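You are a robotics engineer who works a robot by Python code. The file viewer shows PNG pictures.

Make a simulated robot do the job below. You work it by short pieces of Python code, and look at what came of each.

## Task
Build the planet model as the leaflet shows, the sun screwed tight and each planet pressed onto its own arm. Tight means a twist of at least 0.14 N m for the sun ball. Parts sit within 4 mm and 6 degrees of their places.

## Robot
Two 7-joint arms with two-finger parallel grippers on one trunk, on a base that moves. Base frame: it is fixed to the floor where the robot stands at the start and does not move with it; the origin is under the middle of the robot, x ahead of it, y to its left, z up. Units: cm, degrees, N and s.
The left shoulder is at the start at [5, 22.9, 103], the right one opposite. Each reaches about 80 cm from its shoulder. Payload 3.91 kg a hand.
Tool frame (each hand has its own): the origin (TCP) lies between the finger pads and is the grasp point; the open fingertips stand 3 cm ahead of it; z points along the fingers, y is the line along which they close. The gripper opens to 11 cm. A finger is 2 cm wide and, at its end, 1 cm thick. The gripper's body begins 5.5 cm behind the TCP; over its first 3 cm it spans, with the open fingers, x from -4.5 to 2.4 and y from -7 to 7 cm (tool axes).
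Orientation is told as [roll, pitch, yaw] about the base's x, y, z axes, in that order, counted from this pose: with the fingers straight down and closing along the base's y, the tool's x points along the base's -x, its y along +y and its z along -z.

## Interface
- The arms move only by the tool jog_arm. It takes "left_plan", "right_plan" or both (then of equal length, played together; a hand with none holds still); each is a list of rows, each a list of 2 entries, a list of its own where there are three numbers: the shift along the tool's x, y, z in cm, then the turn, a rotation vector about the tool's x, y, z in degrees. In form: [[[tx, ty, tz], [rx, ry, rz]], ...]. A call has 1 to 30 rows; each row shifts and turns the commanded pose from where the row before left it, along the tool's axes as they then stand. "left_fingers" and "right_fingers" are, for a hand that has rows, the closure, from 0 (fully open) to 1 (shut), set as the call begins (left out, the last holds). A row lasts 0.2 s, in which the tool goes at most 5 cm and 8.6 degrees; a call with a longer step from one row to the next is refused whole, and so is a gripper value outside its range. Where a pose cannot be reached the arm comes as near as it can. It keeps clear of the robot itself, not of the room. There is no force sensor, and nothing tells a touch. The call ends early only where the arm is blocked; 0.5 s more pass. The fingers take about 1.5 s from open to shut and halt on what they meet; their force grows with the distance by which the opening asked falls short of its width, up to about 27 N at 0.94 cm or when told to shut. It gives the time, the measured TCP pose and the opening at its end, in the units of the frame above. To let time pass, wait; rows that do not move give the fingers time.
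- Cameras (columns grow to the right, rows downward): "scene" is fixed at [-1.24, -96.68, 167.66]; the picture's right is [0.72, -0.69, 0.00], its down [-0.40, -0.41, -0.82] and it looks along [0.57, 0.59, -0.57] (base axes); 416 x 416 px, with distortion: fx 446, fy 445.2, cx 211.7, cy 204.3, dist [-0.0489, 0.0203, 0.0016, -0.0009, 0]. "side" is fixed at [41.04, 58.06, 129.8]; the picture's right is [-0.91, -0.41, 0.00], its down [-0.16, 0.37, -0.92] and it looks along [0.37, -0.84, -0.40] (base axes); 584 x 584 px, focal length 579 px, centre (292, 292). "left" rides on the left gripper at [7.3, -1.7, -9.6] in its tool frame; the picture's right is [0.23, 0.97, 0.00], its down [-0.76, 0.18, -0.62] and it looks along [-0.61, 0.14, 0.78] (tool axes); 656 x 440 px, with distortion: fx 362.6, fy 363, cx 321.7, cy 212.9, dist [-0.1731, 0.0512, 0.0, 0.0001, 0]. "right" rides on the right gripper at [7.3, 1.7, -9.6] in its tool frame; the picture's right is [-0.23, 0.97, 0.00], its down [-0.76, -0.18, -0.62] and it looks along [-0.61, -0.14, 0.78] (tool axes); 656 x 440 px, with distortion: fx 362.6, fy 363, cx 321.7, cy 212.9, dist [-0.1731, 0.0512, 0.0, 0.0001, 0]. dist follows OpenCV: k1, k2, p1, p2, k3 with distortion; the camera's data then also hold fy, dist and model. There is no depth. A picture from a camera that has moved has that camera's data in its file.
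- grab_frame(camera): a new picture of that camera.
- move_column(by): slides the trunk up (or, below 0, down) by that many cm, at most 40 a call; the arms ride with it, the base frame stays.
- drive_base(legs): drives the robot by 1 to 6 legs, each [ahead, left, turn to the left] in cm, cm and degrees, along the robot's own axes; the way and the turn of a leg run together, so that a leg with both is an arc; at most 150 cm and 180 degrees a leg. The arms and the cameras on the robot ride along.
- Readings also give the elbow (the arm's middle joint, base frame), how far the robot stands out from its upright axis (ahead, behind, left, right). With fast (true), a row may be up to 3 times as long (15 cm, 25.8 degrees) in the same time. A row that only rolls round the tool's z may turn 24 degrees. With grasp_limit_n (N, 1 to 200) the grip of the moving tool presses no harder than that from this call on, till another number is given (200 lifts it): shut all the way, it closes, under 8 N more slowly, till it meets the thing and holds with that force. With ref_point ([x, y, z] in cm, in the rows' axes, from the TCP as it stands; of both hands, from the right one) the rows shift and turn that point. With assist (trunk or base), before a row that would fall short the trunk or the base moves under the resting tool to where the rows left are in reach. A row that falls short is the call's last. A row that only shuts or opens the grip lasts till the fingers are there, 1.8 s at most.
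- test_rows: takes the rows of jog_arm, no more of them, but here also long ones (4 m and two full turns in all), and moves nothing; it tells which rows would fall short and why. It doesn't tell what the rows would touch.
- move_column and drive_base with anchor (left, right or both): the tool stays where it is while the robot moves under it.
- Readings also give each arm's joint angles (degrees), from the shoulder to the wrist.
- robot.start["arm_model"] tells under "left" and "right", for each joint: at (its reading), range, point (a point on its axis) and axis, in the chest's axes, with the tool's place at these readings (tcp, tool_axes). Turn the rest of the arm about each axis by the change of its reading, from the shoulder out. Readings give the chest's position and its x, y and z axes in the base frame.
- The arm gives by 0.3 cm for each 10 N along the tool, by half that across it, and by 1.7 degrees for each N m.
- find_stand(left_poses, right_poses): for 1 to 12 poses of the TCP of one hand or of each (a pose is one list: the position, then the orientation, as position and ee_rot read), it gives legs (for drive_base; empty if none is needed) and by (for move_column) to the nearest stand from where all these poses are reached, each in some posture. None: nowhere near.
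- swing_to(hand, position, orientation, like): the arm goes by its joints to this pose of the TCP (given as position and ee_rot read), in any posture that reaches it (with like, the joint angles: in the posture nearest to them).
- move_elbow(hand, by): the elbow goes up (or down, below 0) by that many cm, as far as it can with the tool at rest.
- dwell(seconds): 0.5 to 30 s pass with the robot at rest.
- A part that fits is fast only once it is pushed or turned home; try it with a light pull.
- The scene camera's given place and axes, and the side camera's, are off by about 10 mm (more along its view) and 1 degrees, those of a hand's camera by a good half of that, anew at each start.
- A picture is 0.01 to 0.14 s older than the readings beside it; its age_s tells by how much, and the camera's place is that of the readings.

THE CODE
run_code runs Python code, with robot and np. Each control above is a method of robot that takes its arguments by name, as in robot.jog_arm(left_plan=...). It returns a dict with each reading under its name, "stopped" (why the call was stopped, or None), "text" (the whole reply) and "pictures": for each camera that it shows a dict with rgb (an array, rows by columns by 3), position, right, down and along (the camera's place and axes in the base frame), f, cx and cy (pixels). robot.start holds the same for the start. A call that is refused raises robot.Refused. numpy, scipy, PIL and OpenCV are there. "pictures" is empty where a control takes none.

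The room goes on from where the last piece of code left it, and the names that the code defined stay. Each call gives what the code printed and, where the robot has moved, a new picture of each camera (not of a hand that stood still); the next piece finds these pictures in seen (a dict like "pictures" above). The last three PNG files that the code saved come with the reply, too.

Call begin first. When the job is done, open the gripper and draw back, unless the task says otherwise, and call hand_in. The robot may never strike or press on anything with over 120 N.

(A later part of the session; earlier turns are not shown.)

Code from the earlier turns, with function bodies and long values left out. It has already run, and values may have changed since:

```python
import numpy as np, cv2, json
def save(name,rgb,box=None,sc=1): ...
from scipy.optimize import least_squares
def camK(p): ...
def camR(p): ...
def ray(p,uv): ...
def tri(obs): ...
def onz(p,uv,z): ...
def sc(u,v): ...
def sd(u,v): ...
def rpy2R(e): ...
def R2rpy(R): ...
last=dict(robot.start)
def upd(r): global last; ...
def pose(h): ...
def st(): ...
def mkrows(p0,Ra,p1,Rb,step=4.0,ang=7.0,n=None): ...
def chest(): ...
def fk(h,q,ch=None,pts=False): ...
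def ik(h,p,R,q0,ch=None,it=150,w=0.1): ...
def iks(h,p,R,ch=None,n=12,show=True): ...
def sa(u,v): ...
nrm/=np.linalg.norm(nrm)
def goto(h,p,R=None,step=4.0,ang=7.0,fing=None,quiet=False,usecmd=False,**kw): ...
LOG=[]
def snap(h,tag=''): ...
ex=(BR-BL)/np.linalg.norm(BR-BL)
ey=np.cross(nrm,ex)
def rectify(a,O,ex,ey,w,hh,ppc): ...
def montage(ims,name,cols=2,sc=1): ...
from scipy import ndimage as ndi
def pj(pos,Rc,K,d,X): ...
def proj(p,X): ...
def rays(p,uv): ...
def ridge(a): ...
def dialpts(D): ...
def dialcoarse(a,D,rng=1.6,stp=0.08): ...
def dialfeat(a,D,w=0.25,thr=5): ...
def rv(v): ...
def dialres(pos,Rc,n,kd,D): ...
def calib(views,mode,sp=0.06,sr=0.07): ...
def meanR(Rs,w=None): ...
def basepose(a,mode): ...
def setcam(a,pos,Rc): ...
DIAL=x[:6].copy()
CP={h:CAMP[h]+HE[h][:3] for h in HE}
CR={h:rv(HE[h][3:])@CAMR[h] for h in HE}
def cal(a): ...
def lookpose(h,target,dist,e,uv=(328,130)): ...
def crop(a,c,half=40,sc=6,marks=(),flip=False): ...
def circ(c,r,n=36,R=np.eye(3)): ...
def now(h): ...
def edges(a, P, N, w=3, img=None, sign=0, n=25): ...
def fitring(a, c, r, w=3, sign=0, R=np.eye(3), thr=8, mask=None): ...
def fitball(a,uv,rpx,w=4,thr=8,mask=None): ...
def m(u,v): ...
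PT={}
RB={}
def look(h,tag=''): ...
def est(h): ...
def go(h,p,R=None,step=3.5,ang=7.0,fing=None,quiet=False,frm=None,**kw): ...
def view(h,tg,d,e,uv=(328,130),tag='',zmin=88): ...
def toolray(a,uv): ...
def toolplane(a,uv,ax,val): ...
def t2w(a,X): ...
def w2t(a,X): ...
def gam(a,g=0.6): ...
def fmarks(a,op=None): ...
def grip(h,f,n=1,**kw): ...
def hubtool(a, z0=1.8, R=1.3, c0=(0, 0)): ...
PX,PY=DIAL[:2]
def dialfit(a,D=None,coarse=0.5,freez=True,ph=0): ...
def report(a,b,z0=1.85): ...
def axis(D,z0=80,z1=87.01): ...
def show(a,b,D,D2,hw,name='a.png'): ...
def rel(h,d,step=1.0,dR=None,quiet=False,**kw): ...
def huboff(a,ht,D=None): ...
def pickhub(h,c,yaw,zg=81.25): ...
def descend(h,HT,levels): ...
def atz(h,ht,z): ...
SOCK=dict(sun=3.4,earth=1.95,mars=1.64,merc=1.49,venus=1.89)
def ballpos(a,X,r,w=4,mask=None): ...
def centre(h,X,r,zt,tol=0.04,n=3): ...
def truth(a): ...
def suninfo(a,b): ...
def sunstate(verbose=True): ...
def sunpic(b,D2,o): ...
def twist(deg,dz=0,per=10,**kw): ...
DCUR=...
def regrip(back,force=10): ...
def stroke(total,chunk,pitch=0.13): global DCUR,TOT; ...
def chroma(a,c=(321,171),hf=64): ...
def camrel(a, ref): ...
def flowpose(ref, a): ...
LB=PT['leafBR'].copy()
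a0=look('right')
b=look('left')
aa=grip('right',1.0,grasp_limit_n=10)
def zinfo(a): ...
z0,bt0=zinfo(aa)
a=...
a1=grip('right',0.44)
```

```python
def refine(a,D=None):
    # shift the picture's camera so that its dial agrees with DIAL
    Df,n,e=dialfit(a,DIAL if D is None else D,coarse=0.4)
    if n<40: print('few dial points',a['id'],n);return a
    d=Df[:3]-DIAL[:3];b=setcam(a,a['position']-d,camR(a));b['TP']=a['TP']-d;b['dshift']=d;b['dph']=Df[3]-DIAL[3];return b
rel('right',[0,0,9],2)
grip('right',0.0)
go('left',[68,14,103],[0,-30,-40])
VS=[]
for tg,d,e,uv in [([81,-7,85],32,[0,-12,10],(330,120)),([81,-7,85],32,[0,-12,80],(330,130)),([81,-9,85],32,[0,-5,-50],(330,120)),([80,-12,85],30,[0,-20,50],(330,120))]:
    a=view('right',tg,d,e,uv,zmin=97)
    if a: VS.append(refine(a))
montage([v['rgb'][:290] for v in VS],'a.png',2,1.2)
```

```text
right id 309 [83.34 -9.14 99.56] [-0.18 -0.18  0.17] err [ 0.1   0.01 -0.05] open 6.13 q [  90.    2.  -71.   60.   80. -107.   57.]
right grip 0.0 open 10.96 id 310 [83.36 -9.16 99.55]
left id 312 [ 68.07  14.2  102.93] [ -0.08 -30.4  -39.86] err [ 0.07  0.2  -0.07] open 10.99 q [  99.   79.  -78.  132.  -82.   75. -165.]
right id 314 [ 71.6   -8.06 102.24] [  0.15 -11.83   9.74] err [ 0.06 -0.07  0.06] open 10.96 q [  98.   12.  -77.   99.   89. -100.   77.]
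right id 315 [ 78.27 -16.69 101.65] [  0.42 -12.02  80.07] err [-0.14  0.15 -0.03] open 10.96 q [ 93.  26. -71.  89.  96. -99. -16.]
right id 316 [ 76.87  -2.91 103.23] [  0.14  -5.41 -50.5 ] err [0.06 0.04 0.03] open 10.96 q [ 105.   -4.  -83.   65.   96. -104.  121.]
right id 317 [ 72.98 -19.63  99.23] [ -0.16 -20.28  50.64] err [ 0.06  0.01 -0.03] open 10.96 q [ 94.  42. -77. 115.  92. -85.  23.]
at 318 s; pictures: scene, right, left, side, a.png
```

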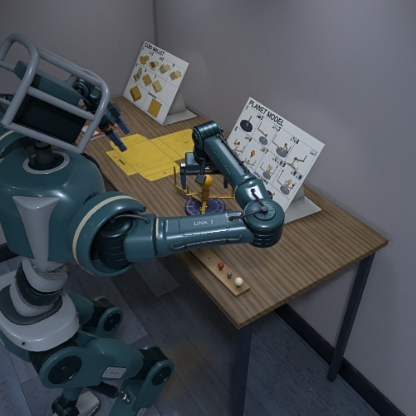

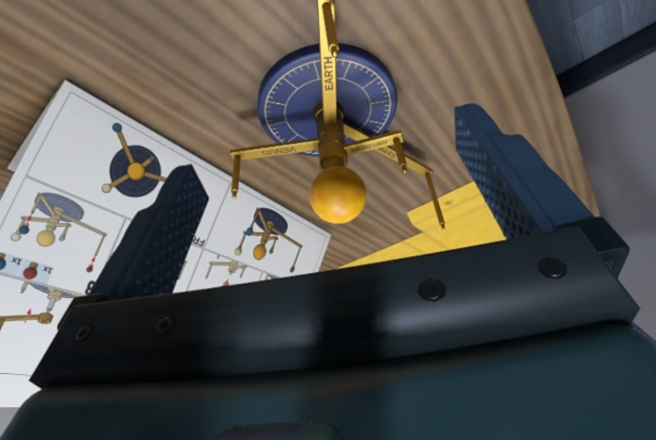

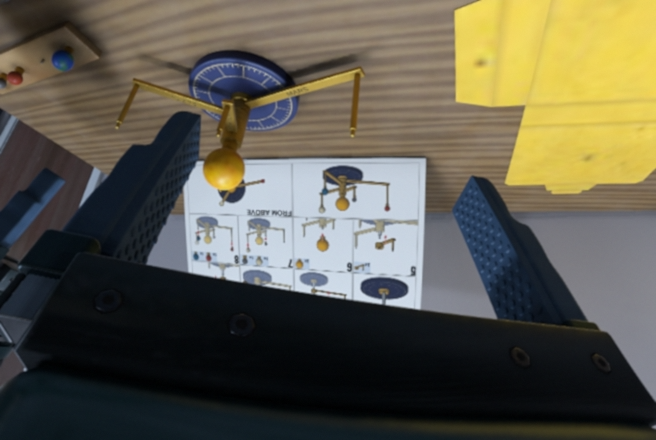

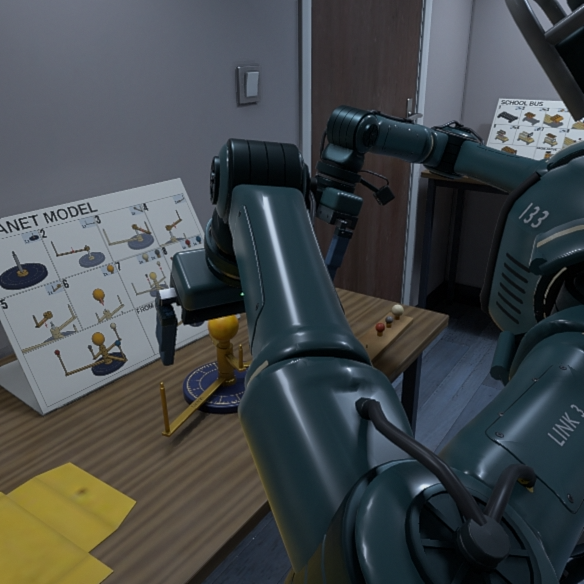

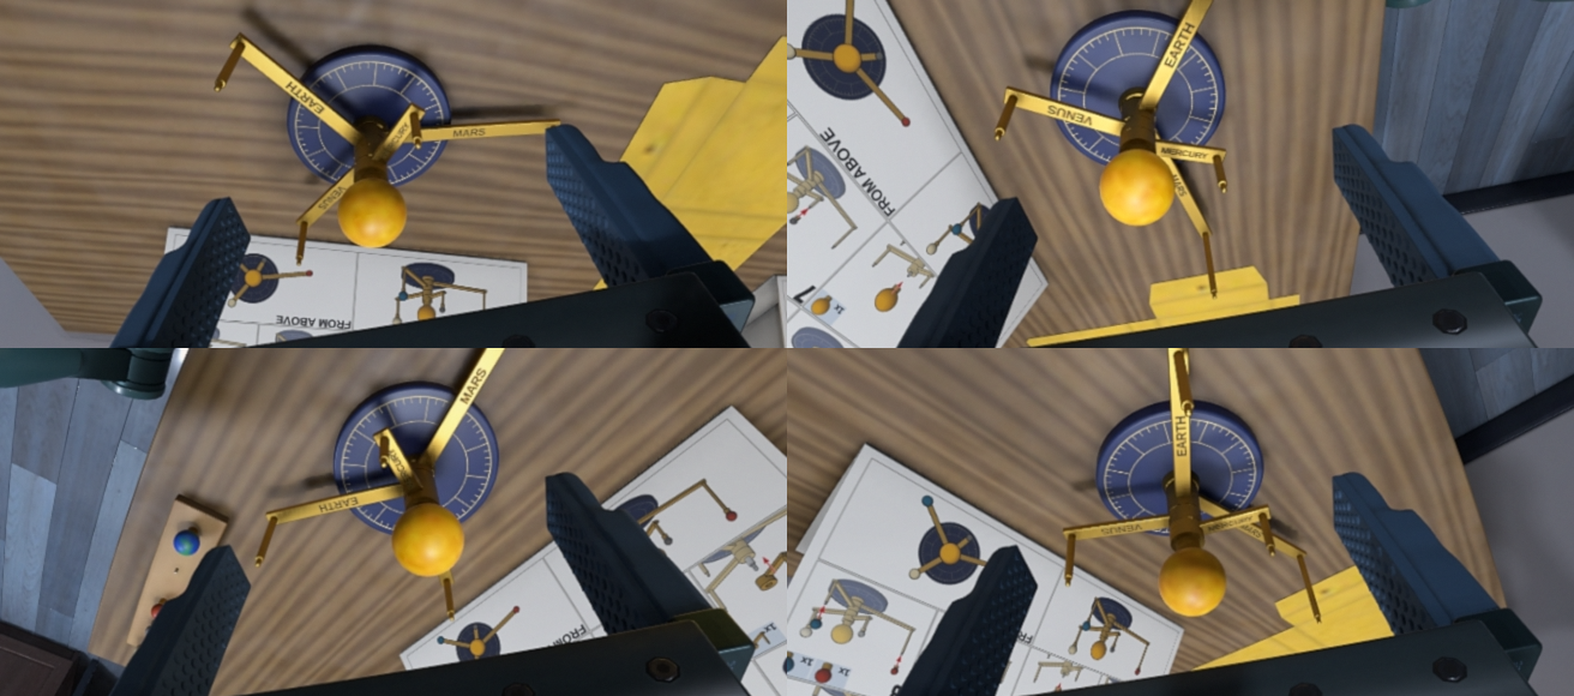

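```python
def m2(u,v): return ((u%787.2)/1.2,(v%348)/1.2)
VL=refine(LOG[312]);VL2=refine(LOG[297]) if LOG[297]['cam']=='left' else None
po={'venus':[(0,m2(299,264)),(1,m2(997,138)),(2,m2(451,618)),(3,m2(1068,586))],
'merc':[(0,m2(418,146)),(1,m2(1223,191)),(2,m2(384,466)),(3,m2(1273,553))],
'earth':[(0,m2(217,89)),(2,m2(258,566)),(3,m2(1188,413))],
'mars':[(1,m2(1215,297)),(3,m2(1318,622))]}
PIN={}
for k,o in po.items():
    ob=[(VS[i],uv) for i,uv in o]
    if k=='mars': ob.append((VL,(353,137)))
    if k=='earth': ob.append((VL,(117,129)))
    PIN[k],e=tri(ob);d=PIN[k]-DIAL[:3];print(k,PIN[k],e,'r',np.hypot(*d[:2]).round(2),'ang',np.degrees(np.arctan2(d[1],d[0])).round(1))
def pinmarks(P): return [(np.array([P-[0,0,z] for z in(0,0.7,1.5,2.5)]),(255,0,0))]
ims=[crop(v,PIN[k]-[0,0,0.6],14,9,pinmarks(PIN[k])) for k in PIN for v in VS+[VL,VL2]]
montage(ims,'a.png',6)
```

```text
venus [ 89.33 -15.66  88.48] [0.02, 0.03, 0.07, 0.07] r 8.94 ang -46.8
merc [78.44 -5.85 88.7 ] [0.04, 0.05, 0.08, 0.08] r 5.8 ang 145.5
earth [ 73.63 -17.24  88.14] [0.11, 0.07, 0.11, 0.18] r 12.55 ang -139.8
mars [83.34  6.58 88.3 ] [0.11, 0.09, 0.16] r 15.72 ang 89.5
at 318 s; pictures: a.png
```

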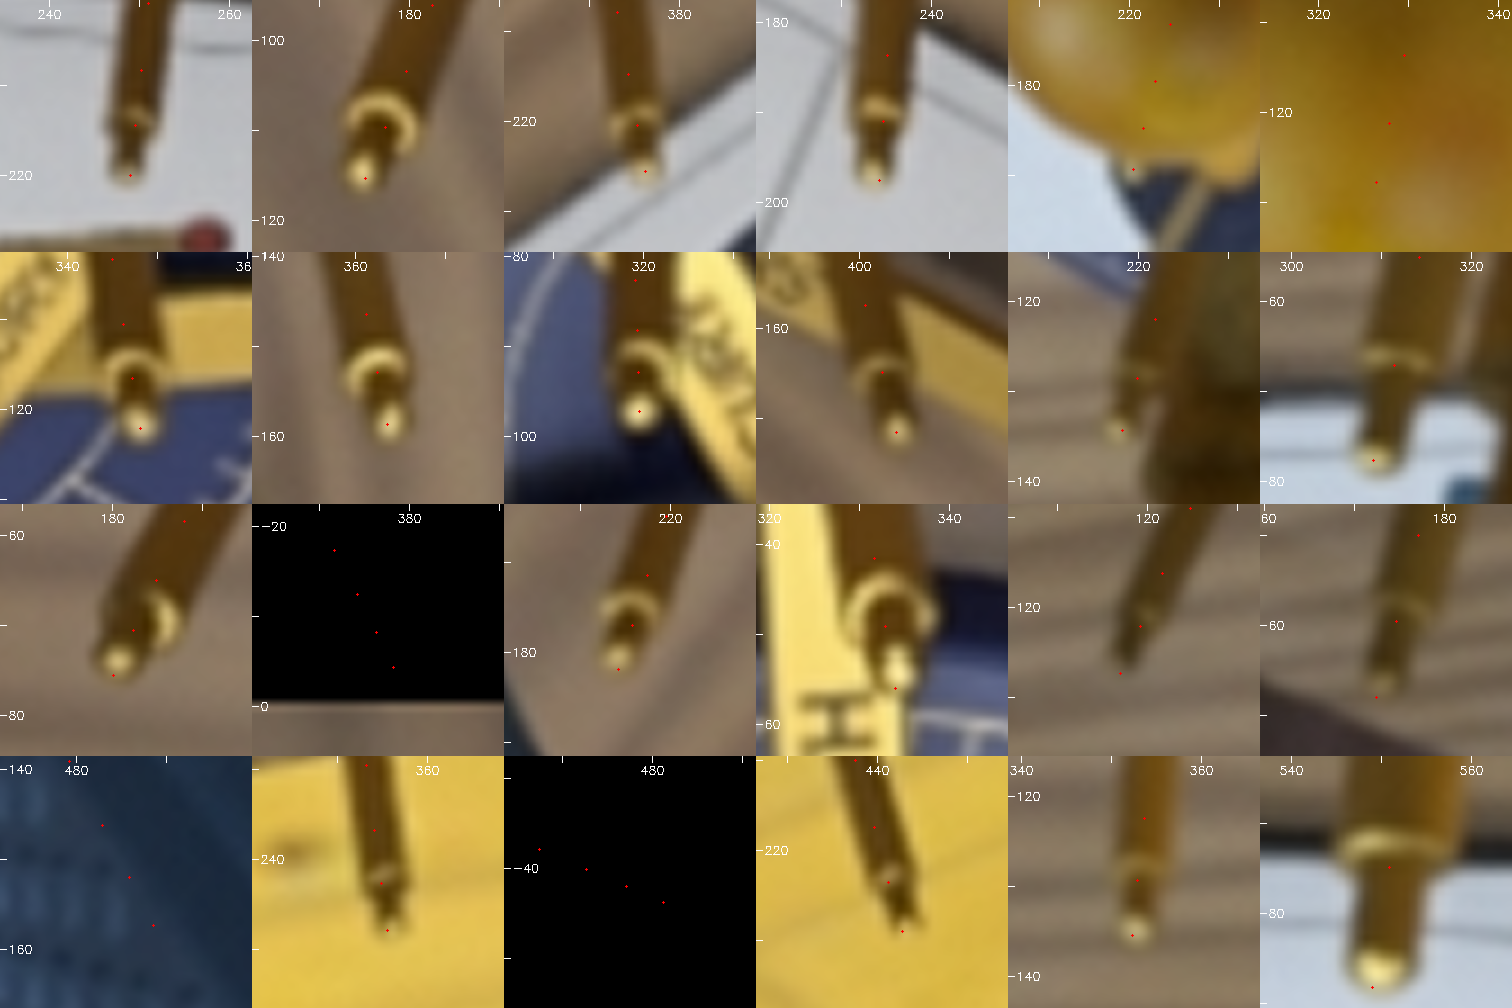

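```python
PIN['earth'][2]=88.03;PIN['mars'][2]=88.22
for k,e in(('venus',[0,-58,-97]),('merc',[0,-58,-80]),('earth',[0,-58,-90]),('mars',[0,-58,-80])):
    p,R=lookpose('left',PIN[k],27,e,(328,120));print(k,p,p+R@CP['left']);iks('left',p,R,n=16)
```

```text
venus [90.43 -1.24 93.49] [89.51 11.05 92.46]
   [  88.  -21.   95.   46.  -42. -114. -114.] 1 elbow [ 65.   4. 106.]
   [ 75.  22. -61.  46. -60.  83. 102.] 32 elbow [ 64.  23. 101.]
   [ 104.   16. -144.   46. -161.  -73. -106.] 3 elbow [ 65.  20. 113.]
   [ 68.  17. -38.  46. 100. -91. -75.] 24 elbow [63. 21. 98.]
   [  92.   24. -105.   46.  -20.   73.   90.] 42 elbow [ 64.  24. 108.]
merc [75.27  8.25 93.71] [70.8  19.74 92.68]
   [ 125.  -16.  143.  107.  -89.  -97. -153.] 4 elbow [ 60.   5. 124.]
   [ 47.  63. -44. 107. -63.  61. 128.] 37 elbow [47. 40. 98.]
   [-64. 116.  50. 107. 158. -40. -80.] 2 elbow [ 49.  40. 113.]
   [ 32.  48. -18. 107. 103. -77. -45.] 37 elbow [48. 36. 91.]
   [-46. 129.  22. 107.  10.  38.  73.] 18 elbow [ 51.  37. 120.]
   [ 92.  69. -99. 107. -40.  46. 113.] 37 elbow [ 48.  41. 108.]
earth [72.96 -2.8  93.05] [70.55  9.29 92.01]
   [ 56.  49. -55. 110. -71.  59. 136.] 34 elbow [53. 35. 96.]
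   [  97.   53. -107.  110.  -38.   37.  114.] 34 elbow [ 55.  37. 110.]
   [ 40.  37. -32. 110.  96. -75. -40.] 34 elbow [53. 31. 89.]
   [-56. 141.  36. 110.  14.  31.  72.] 6 elbow [ 56.  32. 120.]
mars [80.18 20.69 93.24] [75.71 32.17 92.2 ]
   [ 113.    0.  131.   82.  -92. -106. -148.] 9 elbow [ 64.  15. 119.]
   [ 51.  63. -42.  82. -54.  78. 109.] 37 elbow [48. 40. 99.]
   [ 40.  53. -19.  82. 112. -89. -66.] 26 elbow [49. 37. 94.]
   [-52. 127.  19.  82.  10.  62.  68.] 14 elbow [ 51.  37. 118.]
   [ 90.  69. -98.  82. -30.  67.  95.] 48 elbow [ 48.  41. 107.]
   [109.  -3. 125.  81.  94. 111.  32.] 4 elbow [ 65.  13. 117.]
at 318 s; pictures: none, as the robot has not moved
```

```python
pp=np.array([76,18,104.]);e=[0,-50,-85]
q,e1,e2=ik('left',pp,rpy2R(e),[92,69,-99,107,-40,46,113]);print(q,e1,e2)
go('right',[66,-38,97],[0,0,82],fing=0.62)
r=upd(robot.swing_to(hand='left',position=list(pp),orientation=e,like=[float(x) for x in q]));st()
a=go('right',[*PT['venus'][:2],88],[0,0,82])
X,uv,e=ballpos(a,PT['venus'],RB['venus']);print(X,onz(a,uv,PT['venus'][2]),e)
```

```text
[ 96.79  70.88 -83.26  92.16 -43.09  78.95 117.67] 3.1776437161565096e-14 4.309894614574681e-14
right id 318 [ 65.85 -37.88  97.11] [ 0.28  0.05 81.84] err [-0.15  0.12  0.11] open 8.26 q [  92.   68.  -76.  123.  100. -103.  -26.]
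left [76.01, 17.97, 104.01] [-0.4, -50.0, -84.5] open 10.99 q [95.0, 71.0, -81.3, 92.2, -43.8, 79.4, 118.1] elb [46.89, 41.41, 109.26]
right [65.9, -37.85, 97.04] [0.3, 0.1, 81.9] open 4.15 q [92.0, 67.9, -75.4, 123.1, 100.0, -103.4, -25.6] elb [48.19, -60.86, 108.68]
t 325.8 base [29.94, -9.98, 0.1] chest [29.8, -10.1, 107.93] [-29.8, 20.5] [53.1, 29.5, 57.5, 57.4]
right id 320 [ 64.52 -42.08  88.11] [ 0.26  0.06 81.91] err [0.14 0.15 0.11] open 4.15 q [ 80.  78. -81. 126.  88. -91. -34.]
[ 64.37 -42.19  81.08] [ 64.36 -42.19  81.09] 0.11789759655540988
at 327 s; pictures: scene, right, left, side
```

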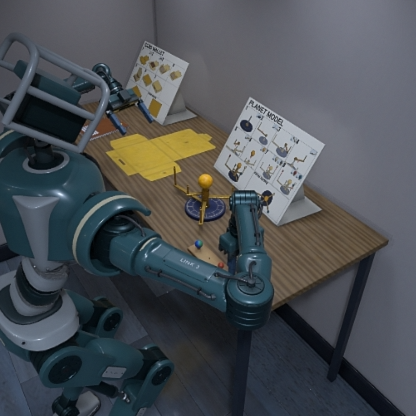

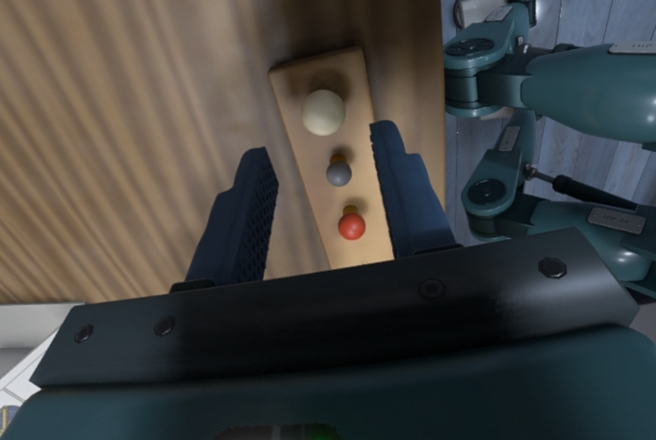

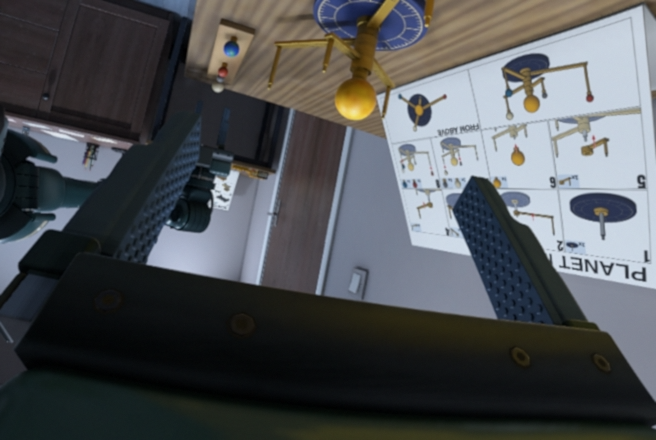

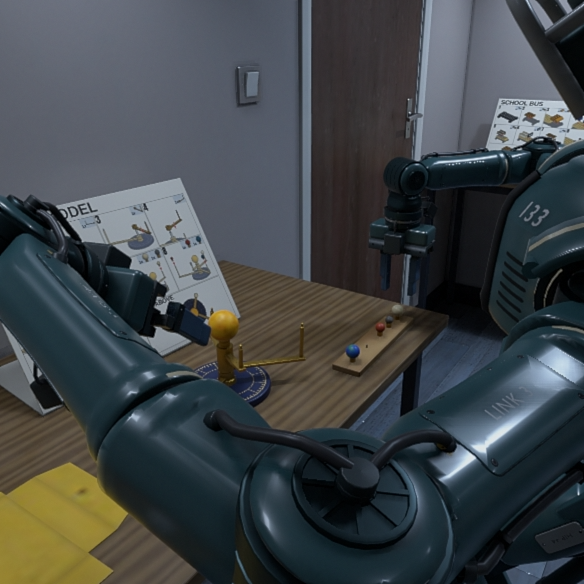

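```python
def balltool(a,k,bt,w=3):
    X,uv,e=ballpos(a,t2w(a,bt),RB[k],w);return w2t(a,X),e
def pickball(k,zt=2.1,yaw=82):
    h='right';a=look(h);X,uv,e=ballpos(a,PT[k],RB[k]);X=onz(a,uv,PT[k][2]);print('found',X,e)
    assert np.linalg.norm(X-PT[k])<0.4
    a=go(h,X+[0,0,zt],[0,0,yaw],step=1.5)
    for i in range(3):
        Xb,uv,e=ballpos(a,X,RB[k]);bt=w2t(a,Xb);print('ball in tool',bt,round(e,2))
        if abs(bt[1])<0.05 and abs(bt[0])<0.15 and abs(bt[2]-zt)<0.2: break
        a=rel(h,a['TR']@(bt-[0,0,zt])*0.8,0.5,quiet=True)
    a0=a;b0=bt
    a=grip(h,1.0,grasp_limit_n=7);print(balltool(a,k,bt))
    a=grip(h,1.0,grasp_limit_n=200);bt,e=balltool(a,k,bt);print(bt,e);a1=a
    a=rel(h,[0,0,1.6],0.3);print(balltool(a,k,bt))
    a=rel(h,[0,0,6],2);bt,e=balltool(a,k,bt);print(bt,e)
    montage([crop(gam(x,0.8),(321,152),50,5) for x in(a0,a1,a)],'a.png',3)
    return a,bt,b0
a,BT,b0=pickball('venus')
```

```text
found [ 64.36 -42.19  81.09] 0.11722592628433104
right id 322 [ 64.15 -42.39  83.11] [-0.34 -0.09 82.01] err [-0.21 -0.2  -0.07] open 4.15 q [ 74.  79. -84. 126.  81. -83. -35.]
ball in tool [-0.22 -0.1   2.12] 0.15
ball in tool [-0.08  0.02  2.13] 0.11
right grip 1.0 open 2.25 id 324 [ 64.32 -42.3   83.15]
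(array([-0.05,  0.01,  2.09]), np.float64(0.26846104148525174))
right grip 1.0 open 2.16 id 325 [ 64.32 -42.3   83.15]
[-0.09 -0.02  2.17] 0.26975277694058747
right id 326 [ 64.26 -42.26  84.69] [-0.38 -0.1  81.98] err [-0.05  0.05 -0.06] open 2.16 q [ 75.  79. -83. 126.  83. -86. -34.]
(array([-0.04,  0.02,  2.05]), np.float64(0.21819759088439655))
right id 327 [ 64.36 -42.23  90.86] [-0.39 -0.08 81.98] err [0.1  0.02 0.17] open 2.16 q [ 84.  79. -80. 127.  92. -94. -34.]
[-0.09  0.    2.15] 0.11918886782735932
at 334 s; pictures: scene, right, side, a.png
```

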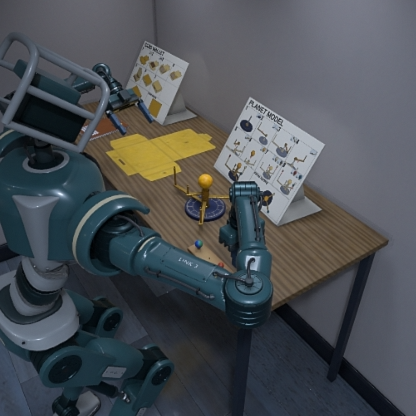

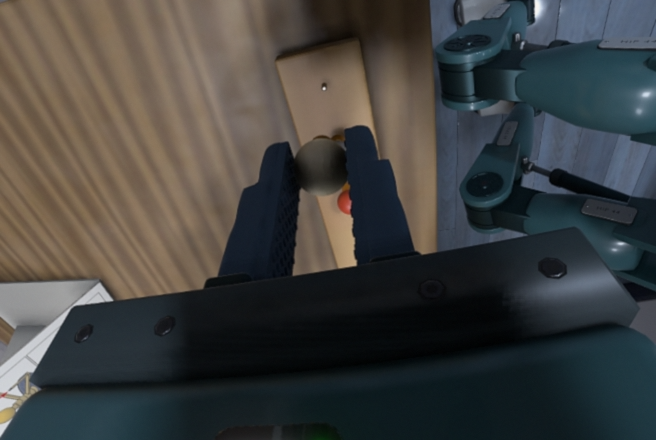

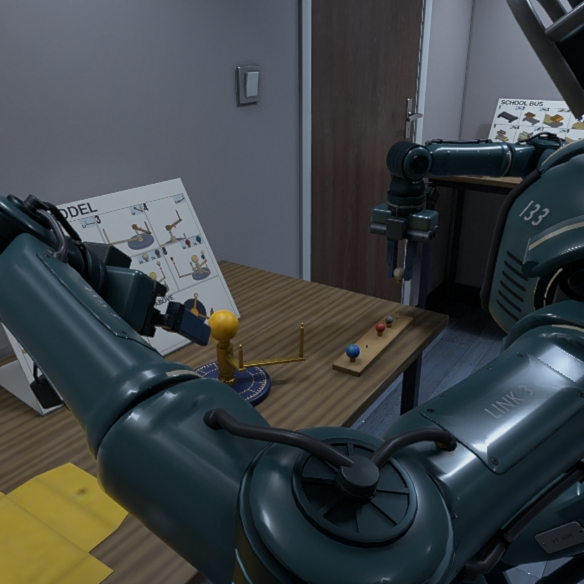

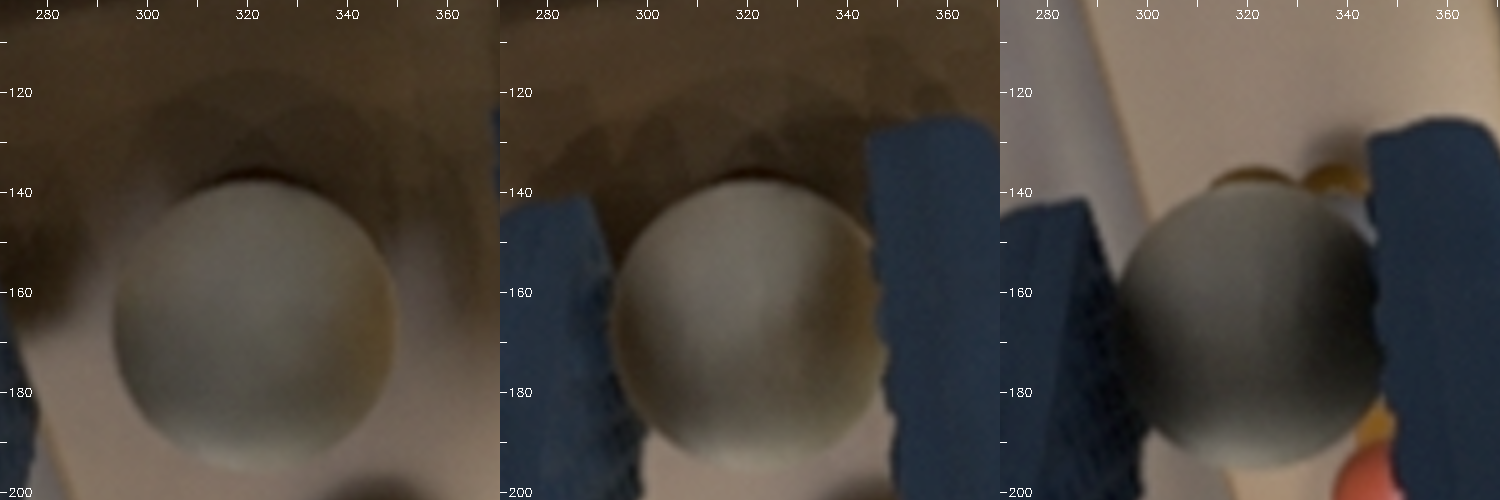

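```python
BT=np.array([-0.07,0.01,2.11]);k='venus'
def hoverpose(k,gap,yaw):
    R=rpy2R([0,0,yaw]);return PIN[k]+[0,0,gap+SOCK[k]]-R@BT,R
go('right',[70,-36,97],[0,0,40])
p,R=hoverpose(k,4.5,0);go('right',p,R,step=3)
p,R=hoverpose(k,1.5,0);a=go('right',p,R,step=1.5)
p,R=lookpose('left',PIN[k],29,[0,-58,-97],(328,120))
go('left',p+[-2,6,6],R);b=go('left',p,R,step=2.5)
def pinpics(a,b,k,name='a.png',tilt=np.zeros(3)):
    P=PIN[k];X=t2w(a,BT);Sb=X+a['TR']@[0,0,SOCK[k]]
    ims=[crop(gam(a,0.8),proj(a,X)-[0,25],(40,60),7,[*pinmarks(P),(circ(Sb,0.45,18),(0,255,0)),(np.array([X-[0,0,z] for z in np.arange(0,6,.5)]),(0,255,255))]),
         crop(gam(b,0.8),P+[0,0,0.7],(28,42),10,[*pinmarks(P),(circ(Sb,0.45,18),(0,255,0))],flip=True)]
    montage(ims,name,2)
a=look('right');ar=refine(a);br=refine(b);print(ar.get('dshift'),br.get('dshift'));pinpics(ar,br,k)
```

```text
right id 328 [ 70.04 -36.07  96.89] [-0.1  -0.09 39.77] err [ 0.04 -0.07 -0.11] open 2.16 q [  92.   60.  -78.  115.   97. -102.   15.]
right id 329 [ 89.2  -15.53  96.77] [0.16 0.06 0.07] err [-0.06  0.14 -0.21] open 2.16 q [ 96.   5. -84.  46.  90. -99.  42.]
right id 330 [ 89.36 -15.8   93.93] [0.06 0.11 0.  ] err [ 0.1  -0.13 -0.04] open 2.16 q [ 93.   6. -84.  48.  88. -96.  42.]
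left id 332 [88.53  6.67 99.76] [  0.07 -57.9  -97.18] err [ 0.08 -0.06 -0.03] open 10.99 q [ 87.  36. -79.  52. -41.  85. 100.]
left id 333 [90.5   0.89 93.88] [  0.13 -57.86 -97.09] err [0.05 0.15 0.09] open 10.99 q [ 82.  26. -80.  45. -42.  80.  96.]
few dial points 334 34
Traceback (most recent call last):
  File "code69", line 15, in <module>
    a=look('right');ar=refine(a);br=refine(b);print(ar.get('dshift'),br.get('dshift'));pinpics(ar,br,k)
                                    ~~~~~~^^^
  File "code64", line 4, in refine
    Df,n,e=dialfit(a,DIAL if D is None else D,coarse=0.4)
           ~~~~~~~^^^^^^^^^^^^^^^^^^^^^^^^^^^^^^^^^^^^^^^
  File "code30", line 11, in dialfit
    df=dialfeat(a,D,0.2,thr=4);dn=rays(a,df[:,:2])
                                  ~~~~^^^^^^^^^^^^
  File "code18", line 13, in rays
    n=cv2.undistortPointsIter(np.array(uv,float).reshape(-1,1,2),K,d,None,None,(cv2.TERM_CRITERIA_COUNT|cv2.TERM_CRITERIA_EPS,100,1e-10))[:,0]
      ~~~~~~~~~~~~~~~~~~~~~~~^^^^^^^^^^^^^^^^^^^^^^^^^^^^^^^^^^^^^^^^^^^^^^^^^^^^^^^^^^^^^^^^^^^^^^^^^^^^^^^^^^^^^^^^^^^^^^^^^^^^^^^^^^^^
cv2.error: OpenCV(4.12.0) /io/opencv/modules/calib3d/src/undistort.dispatch.cpp:347: error: (-215:Assertion failed) CV_IS_MAT(_src) && CV_IS_MAT(_dst) && (_src->rows == 1 || _src->cols == 1) && (_dst->rows == 1 || _dst->cols == 1) && _src->cols + _src->rows - 1 == _dst->rows + _dst->cols - 1 && (CV_MAT_TYPE(_src->type) == CV_32FC2 || CV_MAT_TYPE(_src->type) == CV_64FC2) && (CV_MAT_TYPE(_dst->type) == CV_32FC2 || CV_MAT_TYPE(_dst->type) == CV_64FC2) in function 'cvUndistortPointsInternal'
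at 342 s; pictures: scene, right, left, side
```

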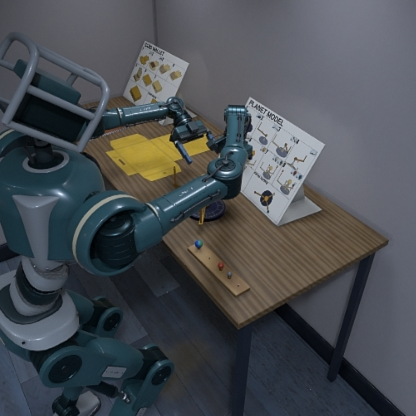

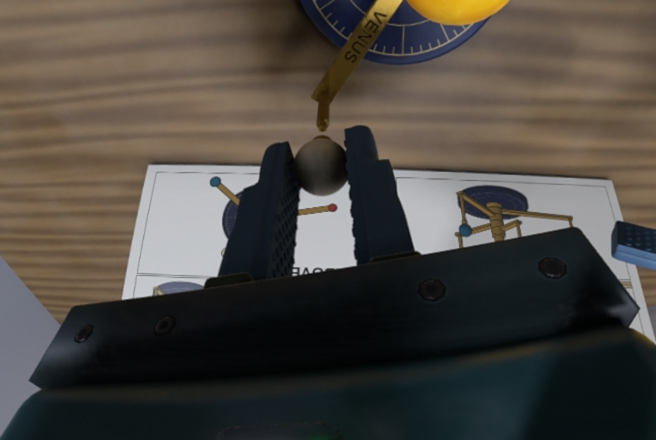

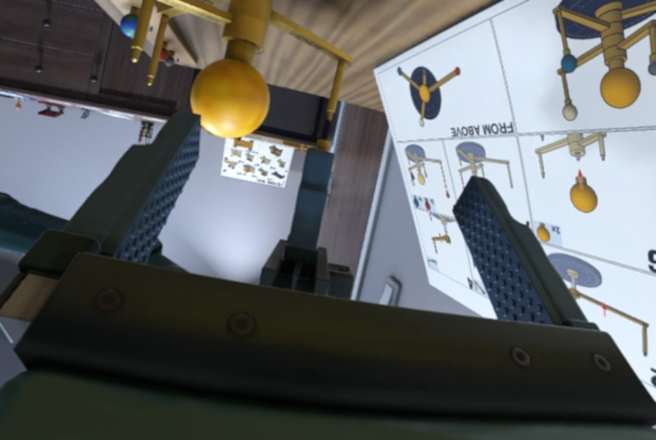

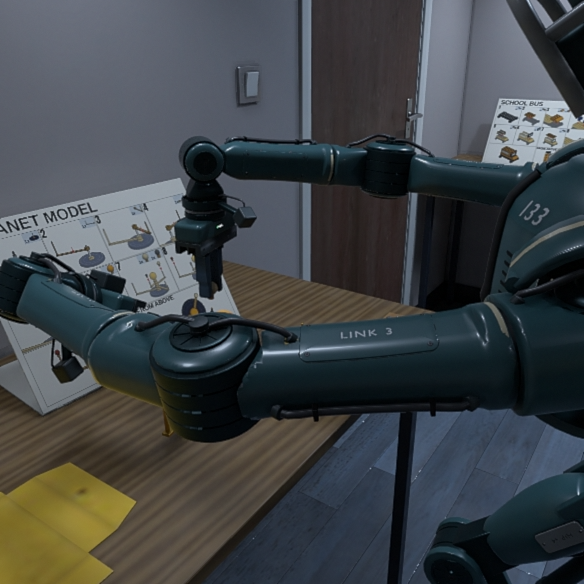

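```python
def pinpics(a,b,k,name='a.png',g=0.55):
    P=PIN[k];X=t2w(a,BT);Sb=X+a['TR']@[0,0,SOCK[k]]
    ims=[crop(gam(a,0.7),proj(a,X)-[0,25],(40,60),7,[*pinmarks(P),(circ(Sb,0.45,18),(0,255,0)),(np.array([X-[0,0,z] for z in np.arange(0,6,.5)]),(0,255,255))]),
         crop(gam(b,g),P+[0,0,0.5],(28,35),12,[*pinmarks(P),(circ(Sb,0.45,18),(0,255,0))],flip=True)]
    montage(ims,name,2)
a=look('right');b=look('left');pinpics(a,b,k)
```

```text
at 342 s; pictures: a.png
```

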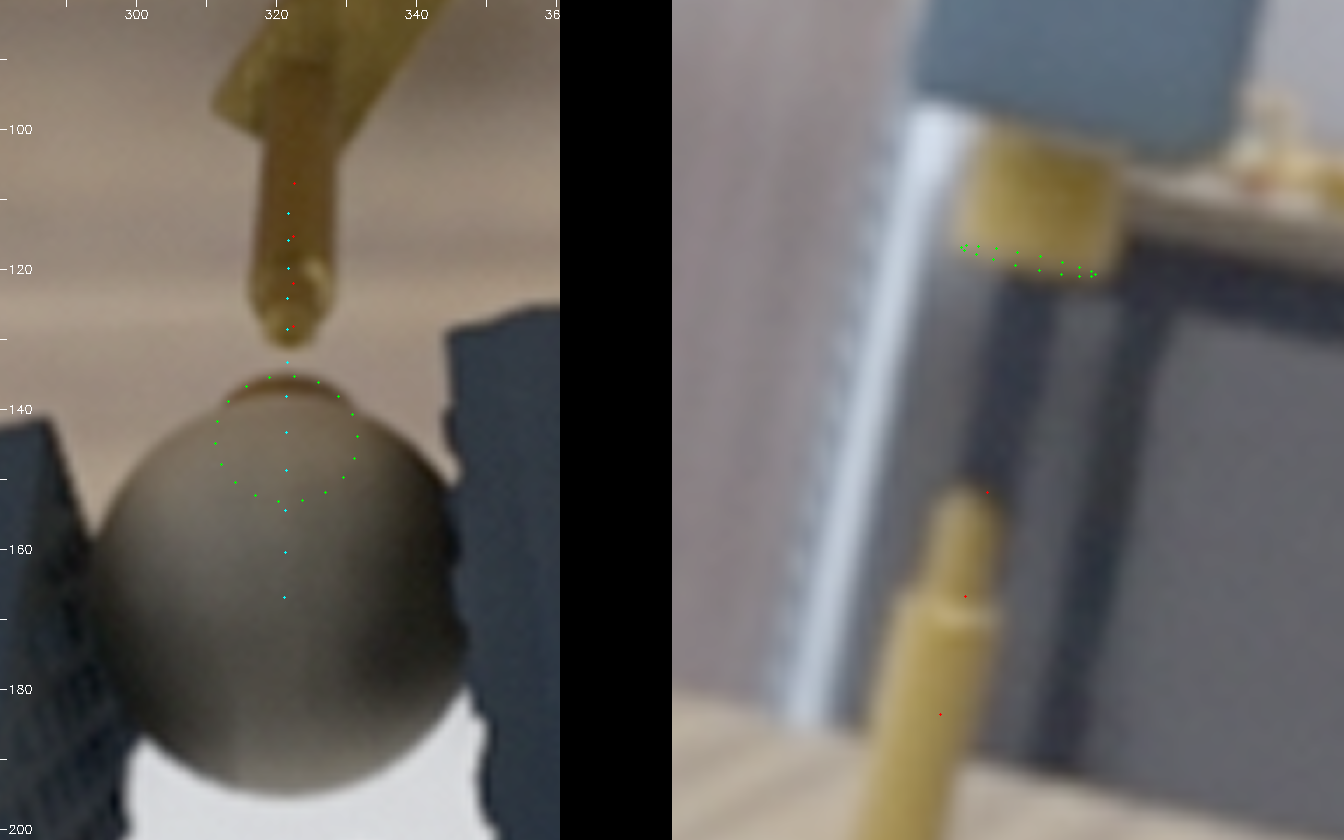

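```python
def vplane(a,P,w=1.2,z0=-2.5,z1=3.0,ppc=100):
    v=P-a['position'];v[2]=0;v/=np.linalg.norm(v);s=np.array([v[1],-v[0],0])
    return rectify(a,P-s*w+[0,0,z0],s,np.array([0,0,1.]),2*w,z1-z0,ppc),s
def barcentre(im,zlo,zhi,width,w=1.2,z1=3.0,ppc=100,rng=0.35,s0=0,tolw=0.09):
    r0,r1=int((z1-zhi)*ppc),int((z1-zlo)*ppc);f=im[r0:r1].astype(float).mean(0)
    f=ndi.gaussian_filter1d(f,2,axis=0)
    y=(f[:,0]+f[:,1])/2-f[:,2];y=y/(f.mean(1)+20)
    g=np.gradient(y);best=(-1e9,)
    for c in np.arange(s0-rng,s0+rng,0.01):
        for hw in np.arange(width/2-tolw/2,width/2+tolw,0.01):
            sc_=g[int(round((c-hw+w)*ppc))]-g[int(round((c+hw+w)*ppc))]
            if sc_>best[0]: best=(sc_,c,2*hw)
    return best[1],best[2]
def measure(k,gap,name='a.png',pic=True):
    a=look('right');b=look('left');P=PIN[k];X=t2w(a,BT)
    Pa=np.array([X[0],X[1],P[2]])
    ia,sa_=vplane(a,Pa);ib,sb=vplane(b,P)
    ca=barcentre(ia,-2.4,-1.4,0.62)
    cr=barcentre(ib,-1.6,-0.95,0.62);cs=barcentre(ib,gap+0.12,gap+0.45,0.92)
    print('right: riser-ball %.3f (w %.2f)'%ca,'| left: riser %.3f (w %.2f) socket %.3f (w %.2f)'%(*cr,*cs),'| nominal gap %.2f'%(X[2]-SOCK[k]-P[2]))
    d=np.linalg.solve(np.array([sa_[:2],sb[:2]]),[ca[0],cr[0]-cs[0]])
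    ims=[]
    for im,ls in((ia,[(0,(0,255,255)),(ca[0]-ca[1]/2,(255,0,0)),(ca[0]+ca[1]/2,(255,0,0))]),(ib,[(cr[0]-cr[1]/2,(255,0,0)),(cr[0]+cr[1]/2,(255,0,0)),(cs[0]-cs[1]/2,(0,255,0)),(cs[0]+cs[1]/2,(0,255,0))])):
        im=(255*(im/255.)**0.6).astype(np.uint8)
        for s_,col in ls: im[::6,int(round((s_+1.2)*100))]=col
        for z in np.arange(-2,3,0.5): im[int((3-z)*100),:14 if z%1==0 else 7]=255
        im[300,:30]=255
        ims.append(im)
    if pic: montage(ims,name,2,1.6)
    return d,ims,a,b
d,ims,a,b=measure(k,1.5);print(d)
```

```text
right: riser-ball -0.060 (w 0.53) | left: riser -0.130 (w 0.75) socket 0.030 (w 1.09) | nominal gap 1.53
[0.16 0.02]
at 342 s; pictures: a.png
```

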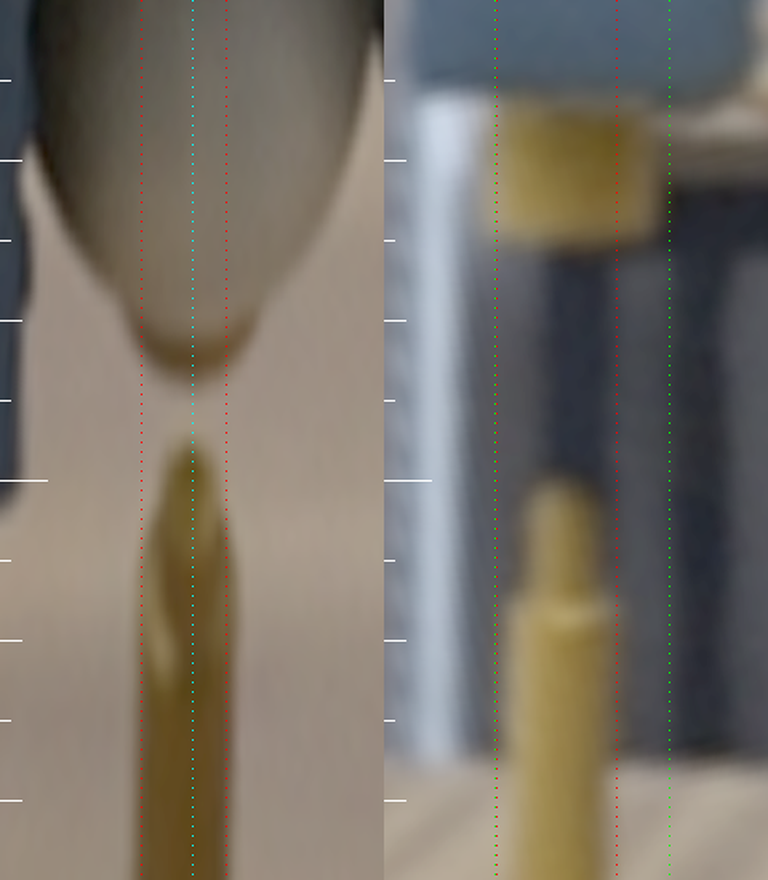

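```python
def barcentre(im,zlo,zhi,width,w=1.2,z1=3.0,ppc=100,rng=0.3,s0=0,tolw=0.05):
    r0,r1=int((z1-zhi)*ppc),int((z1-zlo)*ppc);f=im[r0:r1].astype(float)@[.3,.59,.11]
    f=ndi.gaussian_filter(f,(4,2));g=np.sqrt(np.abs(np.gradient(f,axis=1))).mean(0);best=(-1e9,)
    for c in np.arange(s0-rng,s0+rng,0.005):
        for hw in np.arange(width/2-tolw,width/2+tolw,0.005):
            sc_=np.interp([(c-hw+w)*ppc,(c+hw+w)*ppc],np.arange(len(g)),g).sum()
            if sc_>best[0]: best=(sc_,c,2*hw)
    return best[1],best[2]
def measure(k,gap,name='a.png',pic=True):
    a=look('right');b=look('left');P=PIN[k];X=t2w(a,BT)
    Pa=np.array([X[0],X[1],P[2]])
    ia,sa_=vplane(a,Pa);ib,sb=vplane(b,P)
    ca=barcentre(ia,-2.4,-1.6,0.62)
    cr=barcentre(ib,-1.3,-0.9,0.6);cs=barcentre(ib,gap+0.1,gap+0.45,1.0)
    print('right: riser-ball %.3f (w %.2f)'%ca,'| left: riser %.3f (w %.2f) socket %.3f (w %.2f)'%(*cr,*cs),'| nominal gap %.2f'%(X[2]-SOCK[k]-P[2]),'open',last['right_opening'])
    d=np.linalg.solve(np.array([sa_[:2],sb[:2]]),[ca[0],cr[0]-cs[0]])
    ims=[]
    for im,ls in((ia,[(0,(0,255,255)),(ca[0]-ca[1]/2,(255,0,0)),(ca[0]+ca[1]/2,(255,0,0))]),(ib,[(cr[0]-cr[1]/2,(255,0,0)),(cr[0]+cr[1]/2,(255,0,0)),(cs[0]-cs[1]/2,(0,255,0)),(cs[0]+cs[1]/2,(0,255,0))])):
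        im=(255*(im/255.)**0.6).astype(np.uint8)
        for s_,col in ls: im[::6,int(round((s_+1.2)*100))]=col
        for z in np.arange(-2,3,0.5): im[int((3-z)*100),:14 if z%1==0 else 7]=255
        im[300,:30]=255
        ims.append(im)
    if pic: montage(ims,name,2,1.6)
    return d,ims,a,b
d,i0,a,b=measure(k,1.5);print(d)
rel('right',[0.04,0.02,-1.2],0.4)
d,i1,a,b=measure(k,0.3);print(d);montage(i0+i1,'a.png',4,1.5)
```

```text
right: riser-ball -0.055 (w 0.61) | left: riser -0.095 (w 0.67) socket 0.050 (w 0.90) | nominal gap 1.53 open 2.16
[0.15 0.02]
right id 341 [ 89.25 -15.83  92.85] [0.04 0.12 0.03] err [-0.11 -0.13  0.04] open 2.16 q [ 92.   6. -84.  48.  88. -96.  42.]
right: riser-ball -0.140 (w 0.60) | left: riser -0.085 (w 0.67) socket 0.050 (w 1.10) | nominal gap 0.38 open 2.16
[0.14 0.11]
at 343 s; pictures: scene, right, side, a.png
```

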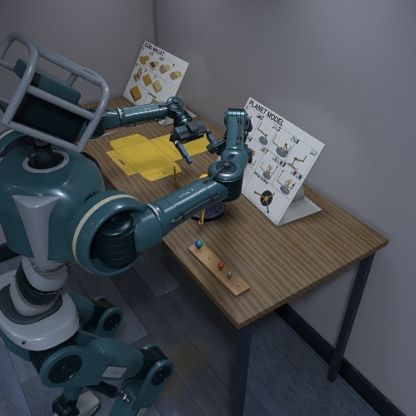

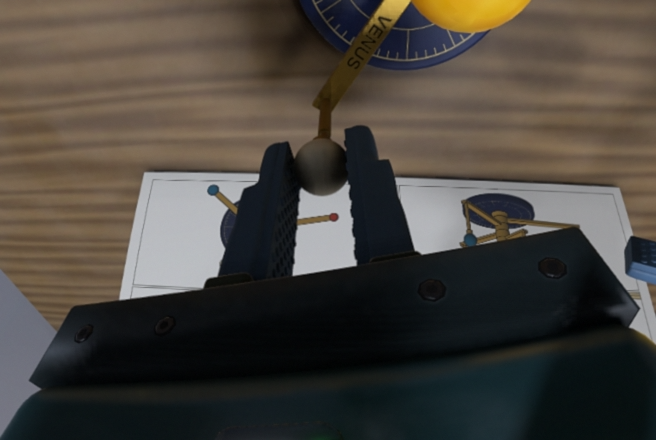

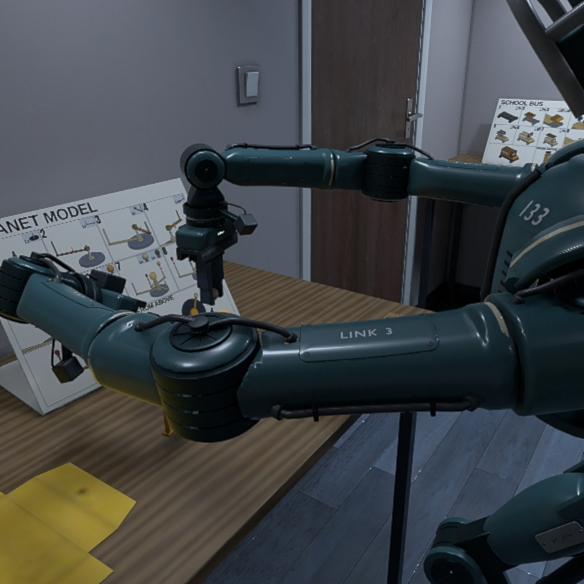

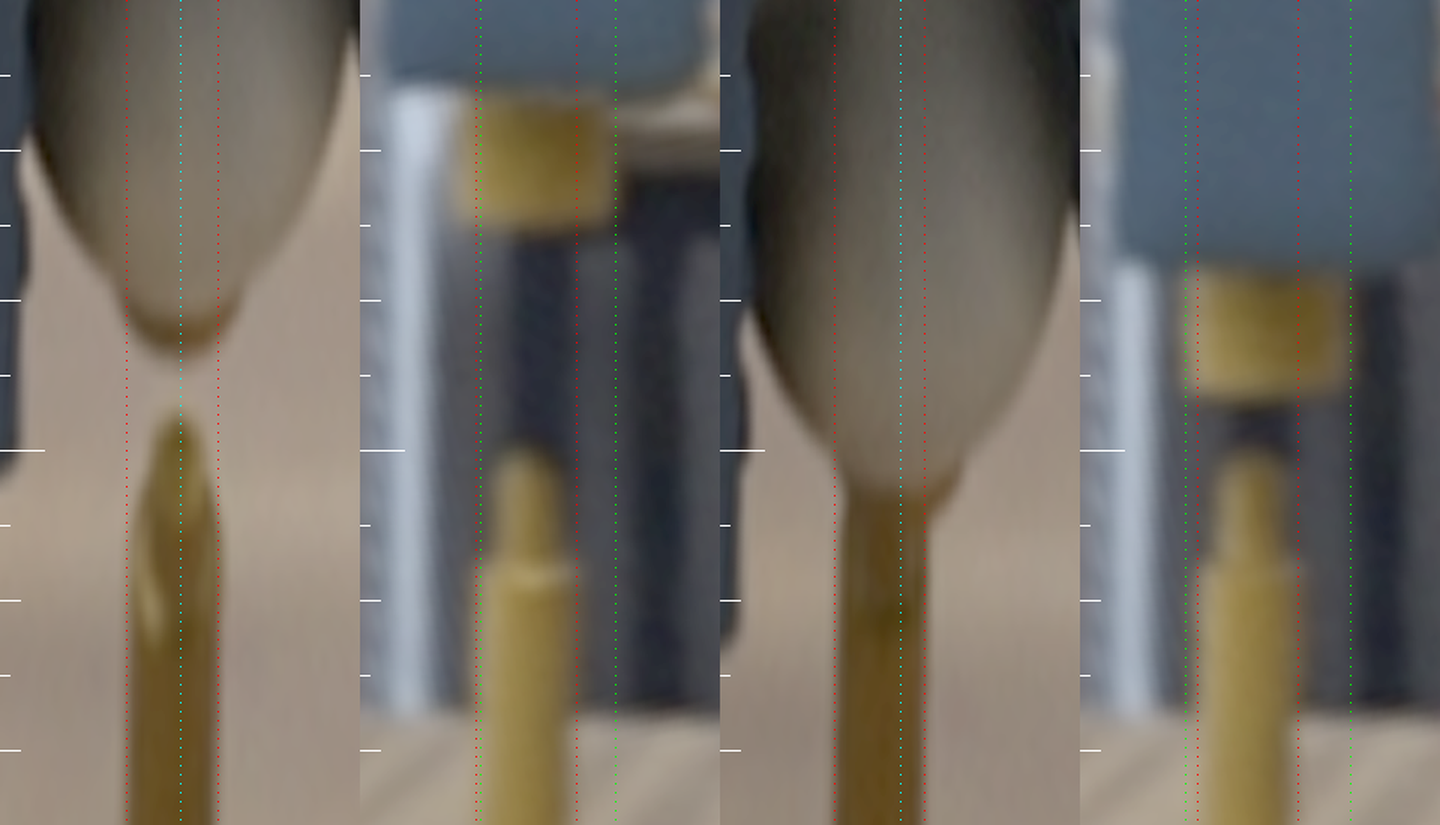

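```python
rel('right',[0.09,0.07,-0.15],0.4)
d,i0,a,b=measure(k,0.2);print(d-[0.02,0.025])
```

```text
right id 344 [ 89.32 -15.71  92.76] [0.04 0.15 0.03] err [-0.02  0.05  0.06] open 2.16 q [ 92.   6. -84.  48.  88. -95.  42.]
right: riser-ball -0.055 (w 0.61) | left: riser -0.085 (w 0.67) socket -0.300 (w 0.90) | nominal gap 0.28 open 2.16
[-0.23  0.09]
at 344 s; pictures: scene, side, a.png
```

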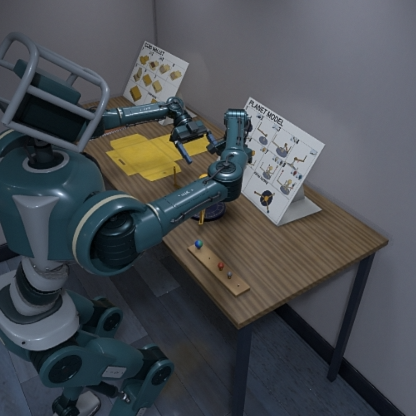

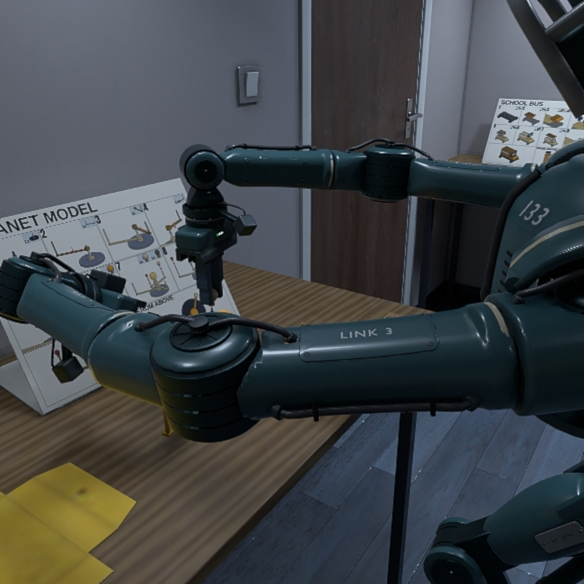

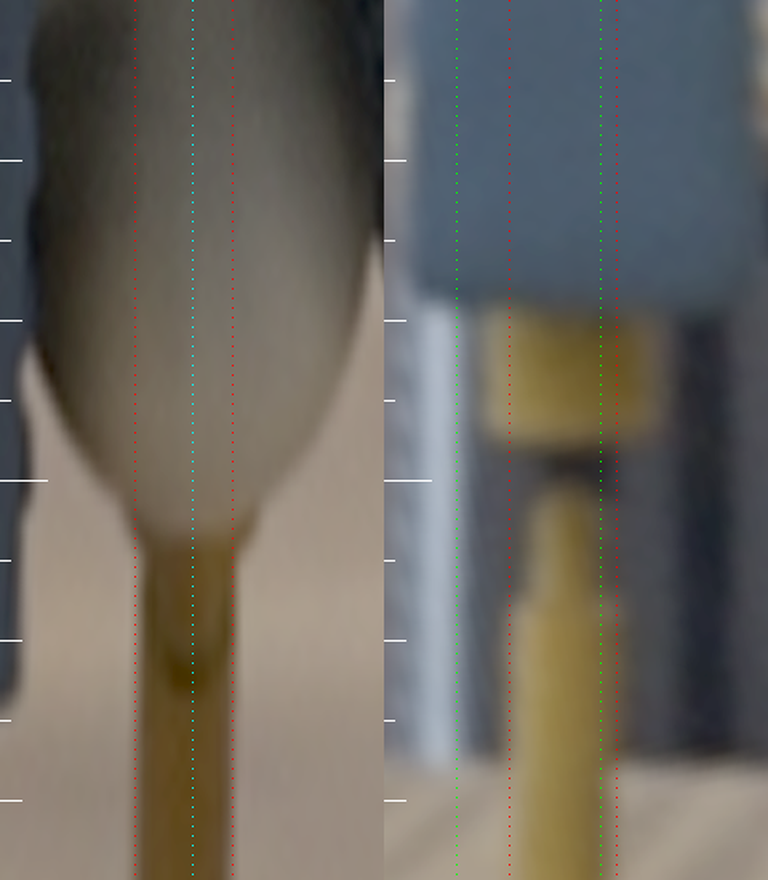

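```python
def sideimg(b,P,ref=None):
    if ref is not None: b=setcam(b,ref['position'],camR(ref))
    im,s=vplane(b,P,w=1.2,z0=-2.5,z1=2.0);im=(255*(im/255.)**0.6).astype(np.uint8)
    for z in np.arange(-2,2,0.5): im[int((2-z)*100),:14 if z%1==0 else 7]=255
    im[200,:30]=255;im[::8,120]=(0,255,255);return im
BREF=b;ims=[sideimg(b,PIN[k])];z0=a['TP'][2];cz=0
for d in([0.03,0.01,-0.3],[0,0,-0.25],[0,0,-0.25]):
    a=rel('right',d,0.15,quiet=True);cz-=d[2];b=look('left');ims.append(sideimg(b,PIN[k],BREF));print('cmd %.2f moved %.2f'%(cz,z0-a['TP'][2]),balltool(a,k,BT))
montage(ims,'a.png',4,1.6)
```

```text
cmd 0.30 moved 0.27 (array([-0.1 ,  0.  ,  2.17]), np.float64(0.10211212521289324))
cmd 0.55 moved 0.59 (array([-0.1 ,  0.  ,  2.17]), np.float64(0.08540994098958563))
cmd 0.80 moved 0.82 (array([-0.1 ,  0.  ,  2.17]), np.float64(0.08925130676472975))
at 346 s; pictures: scene, right, side, a.png
```

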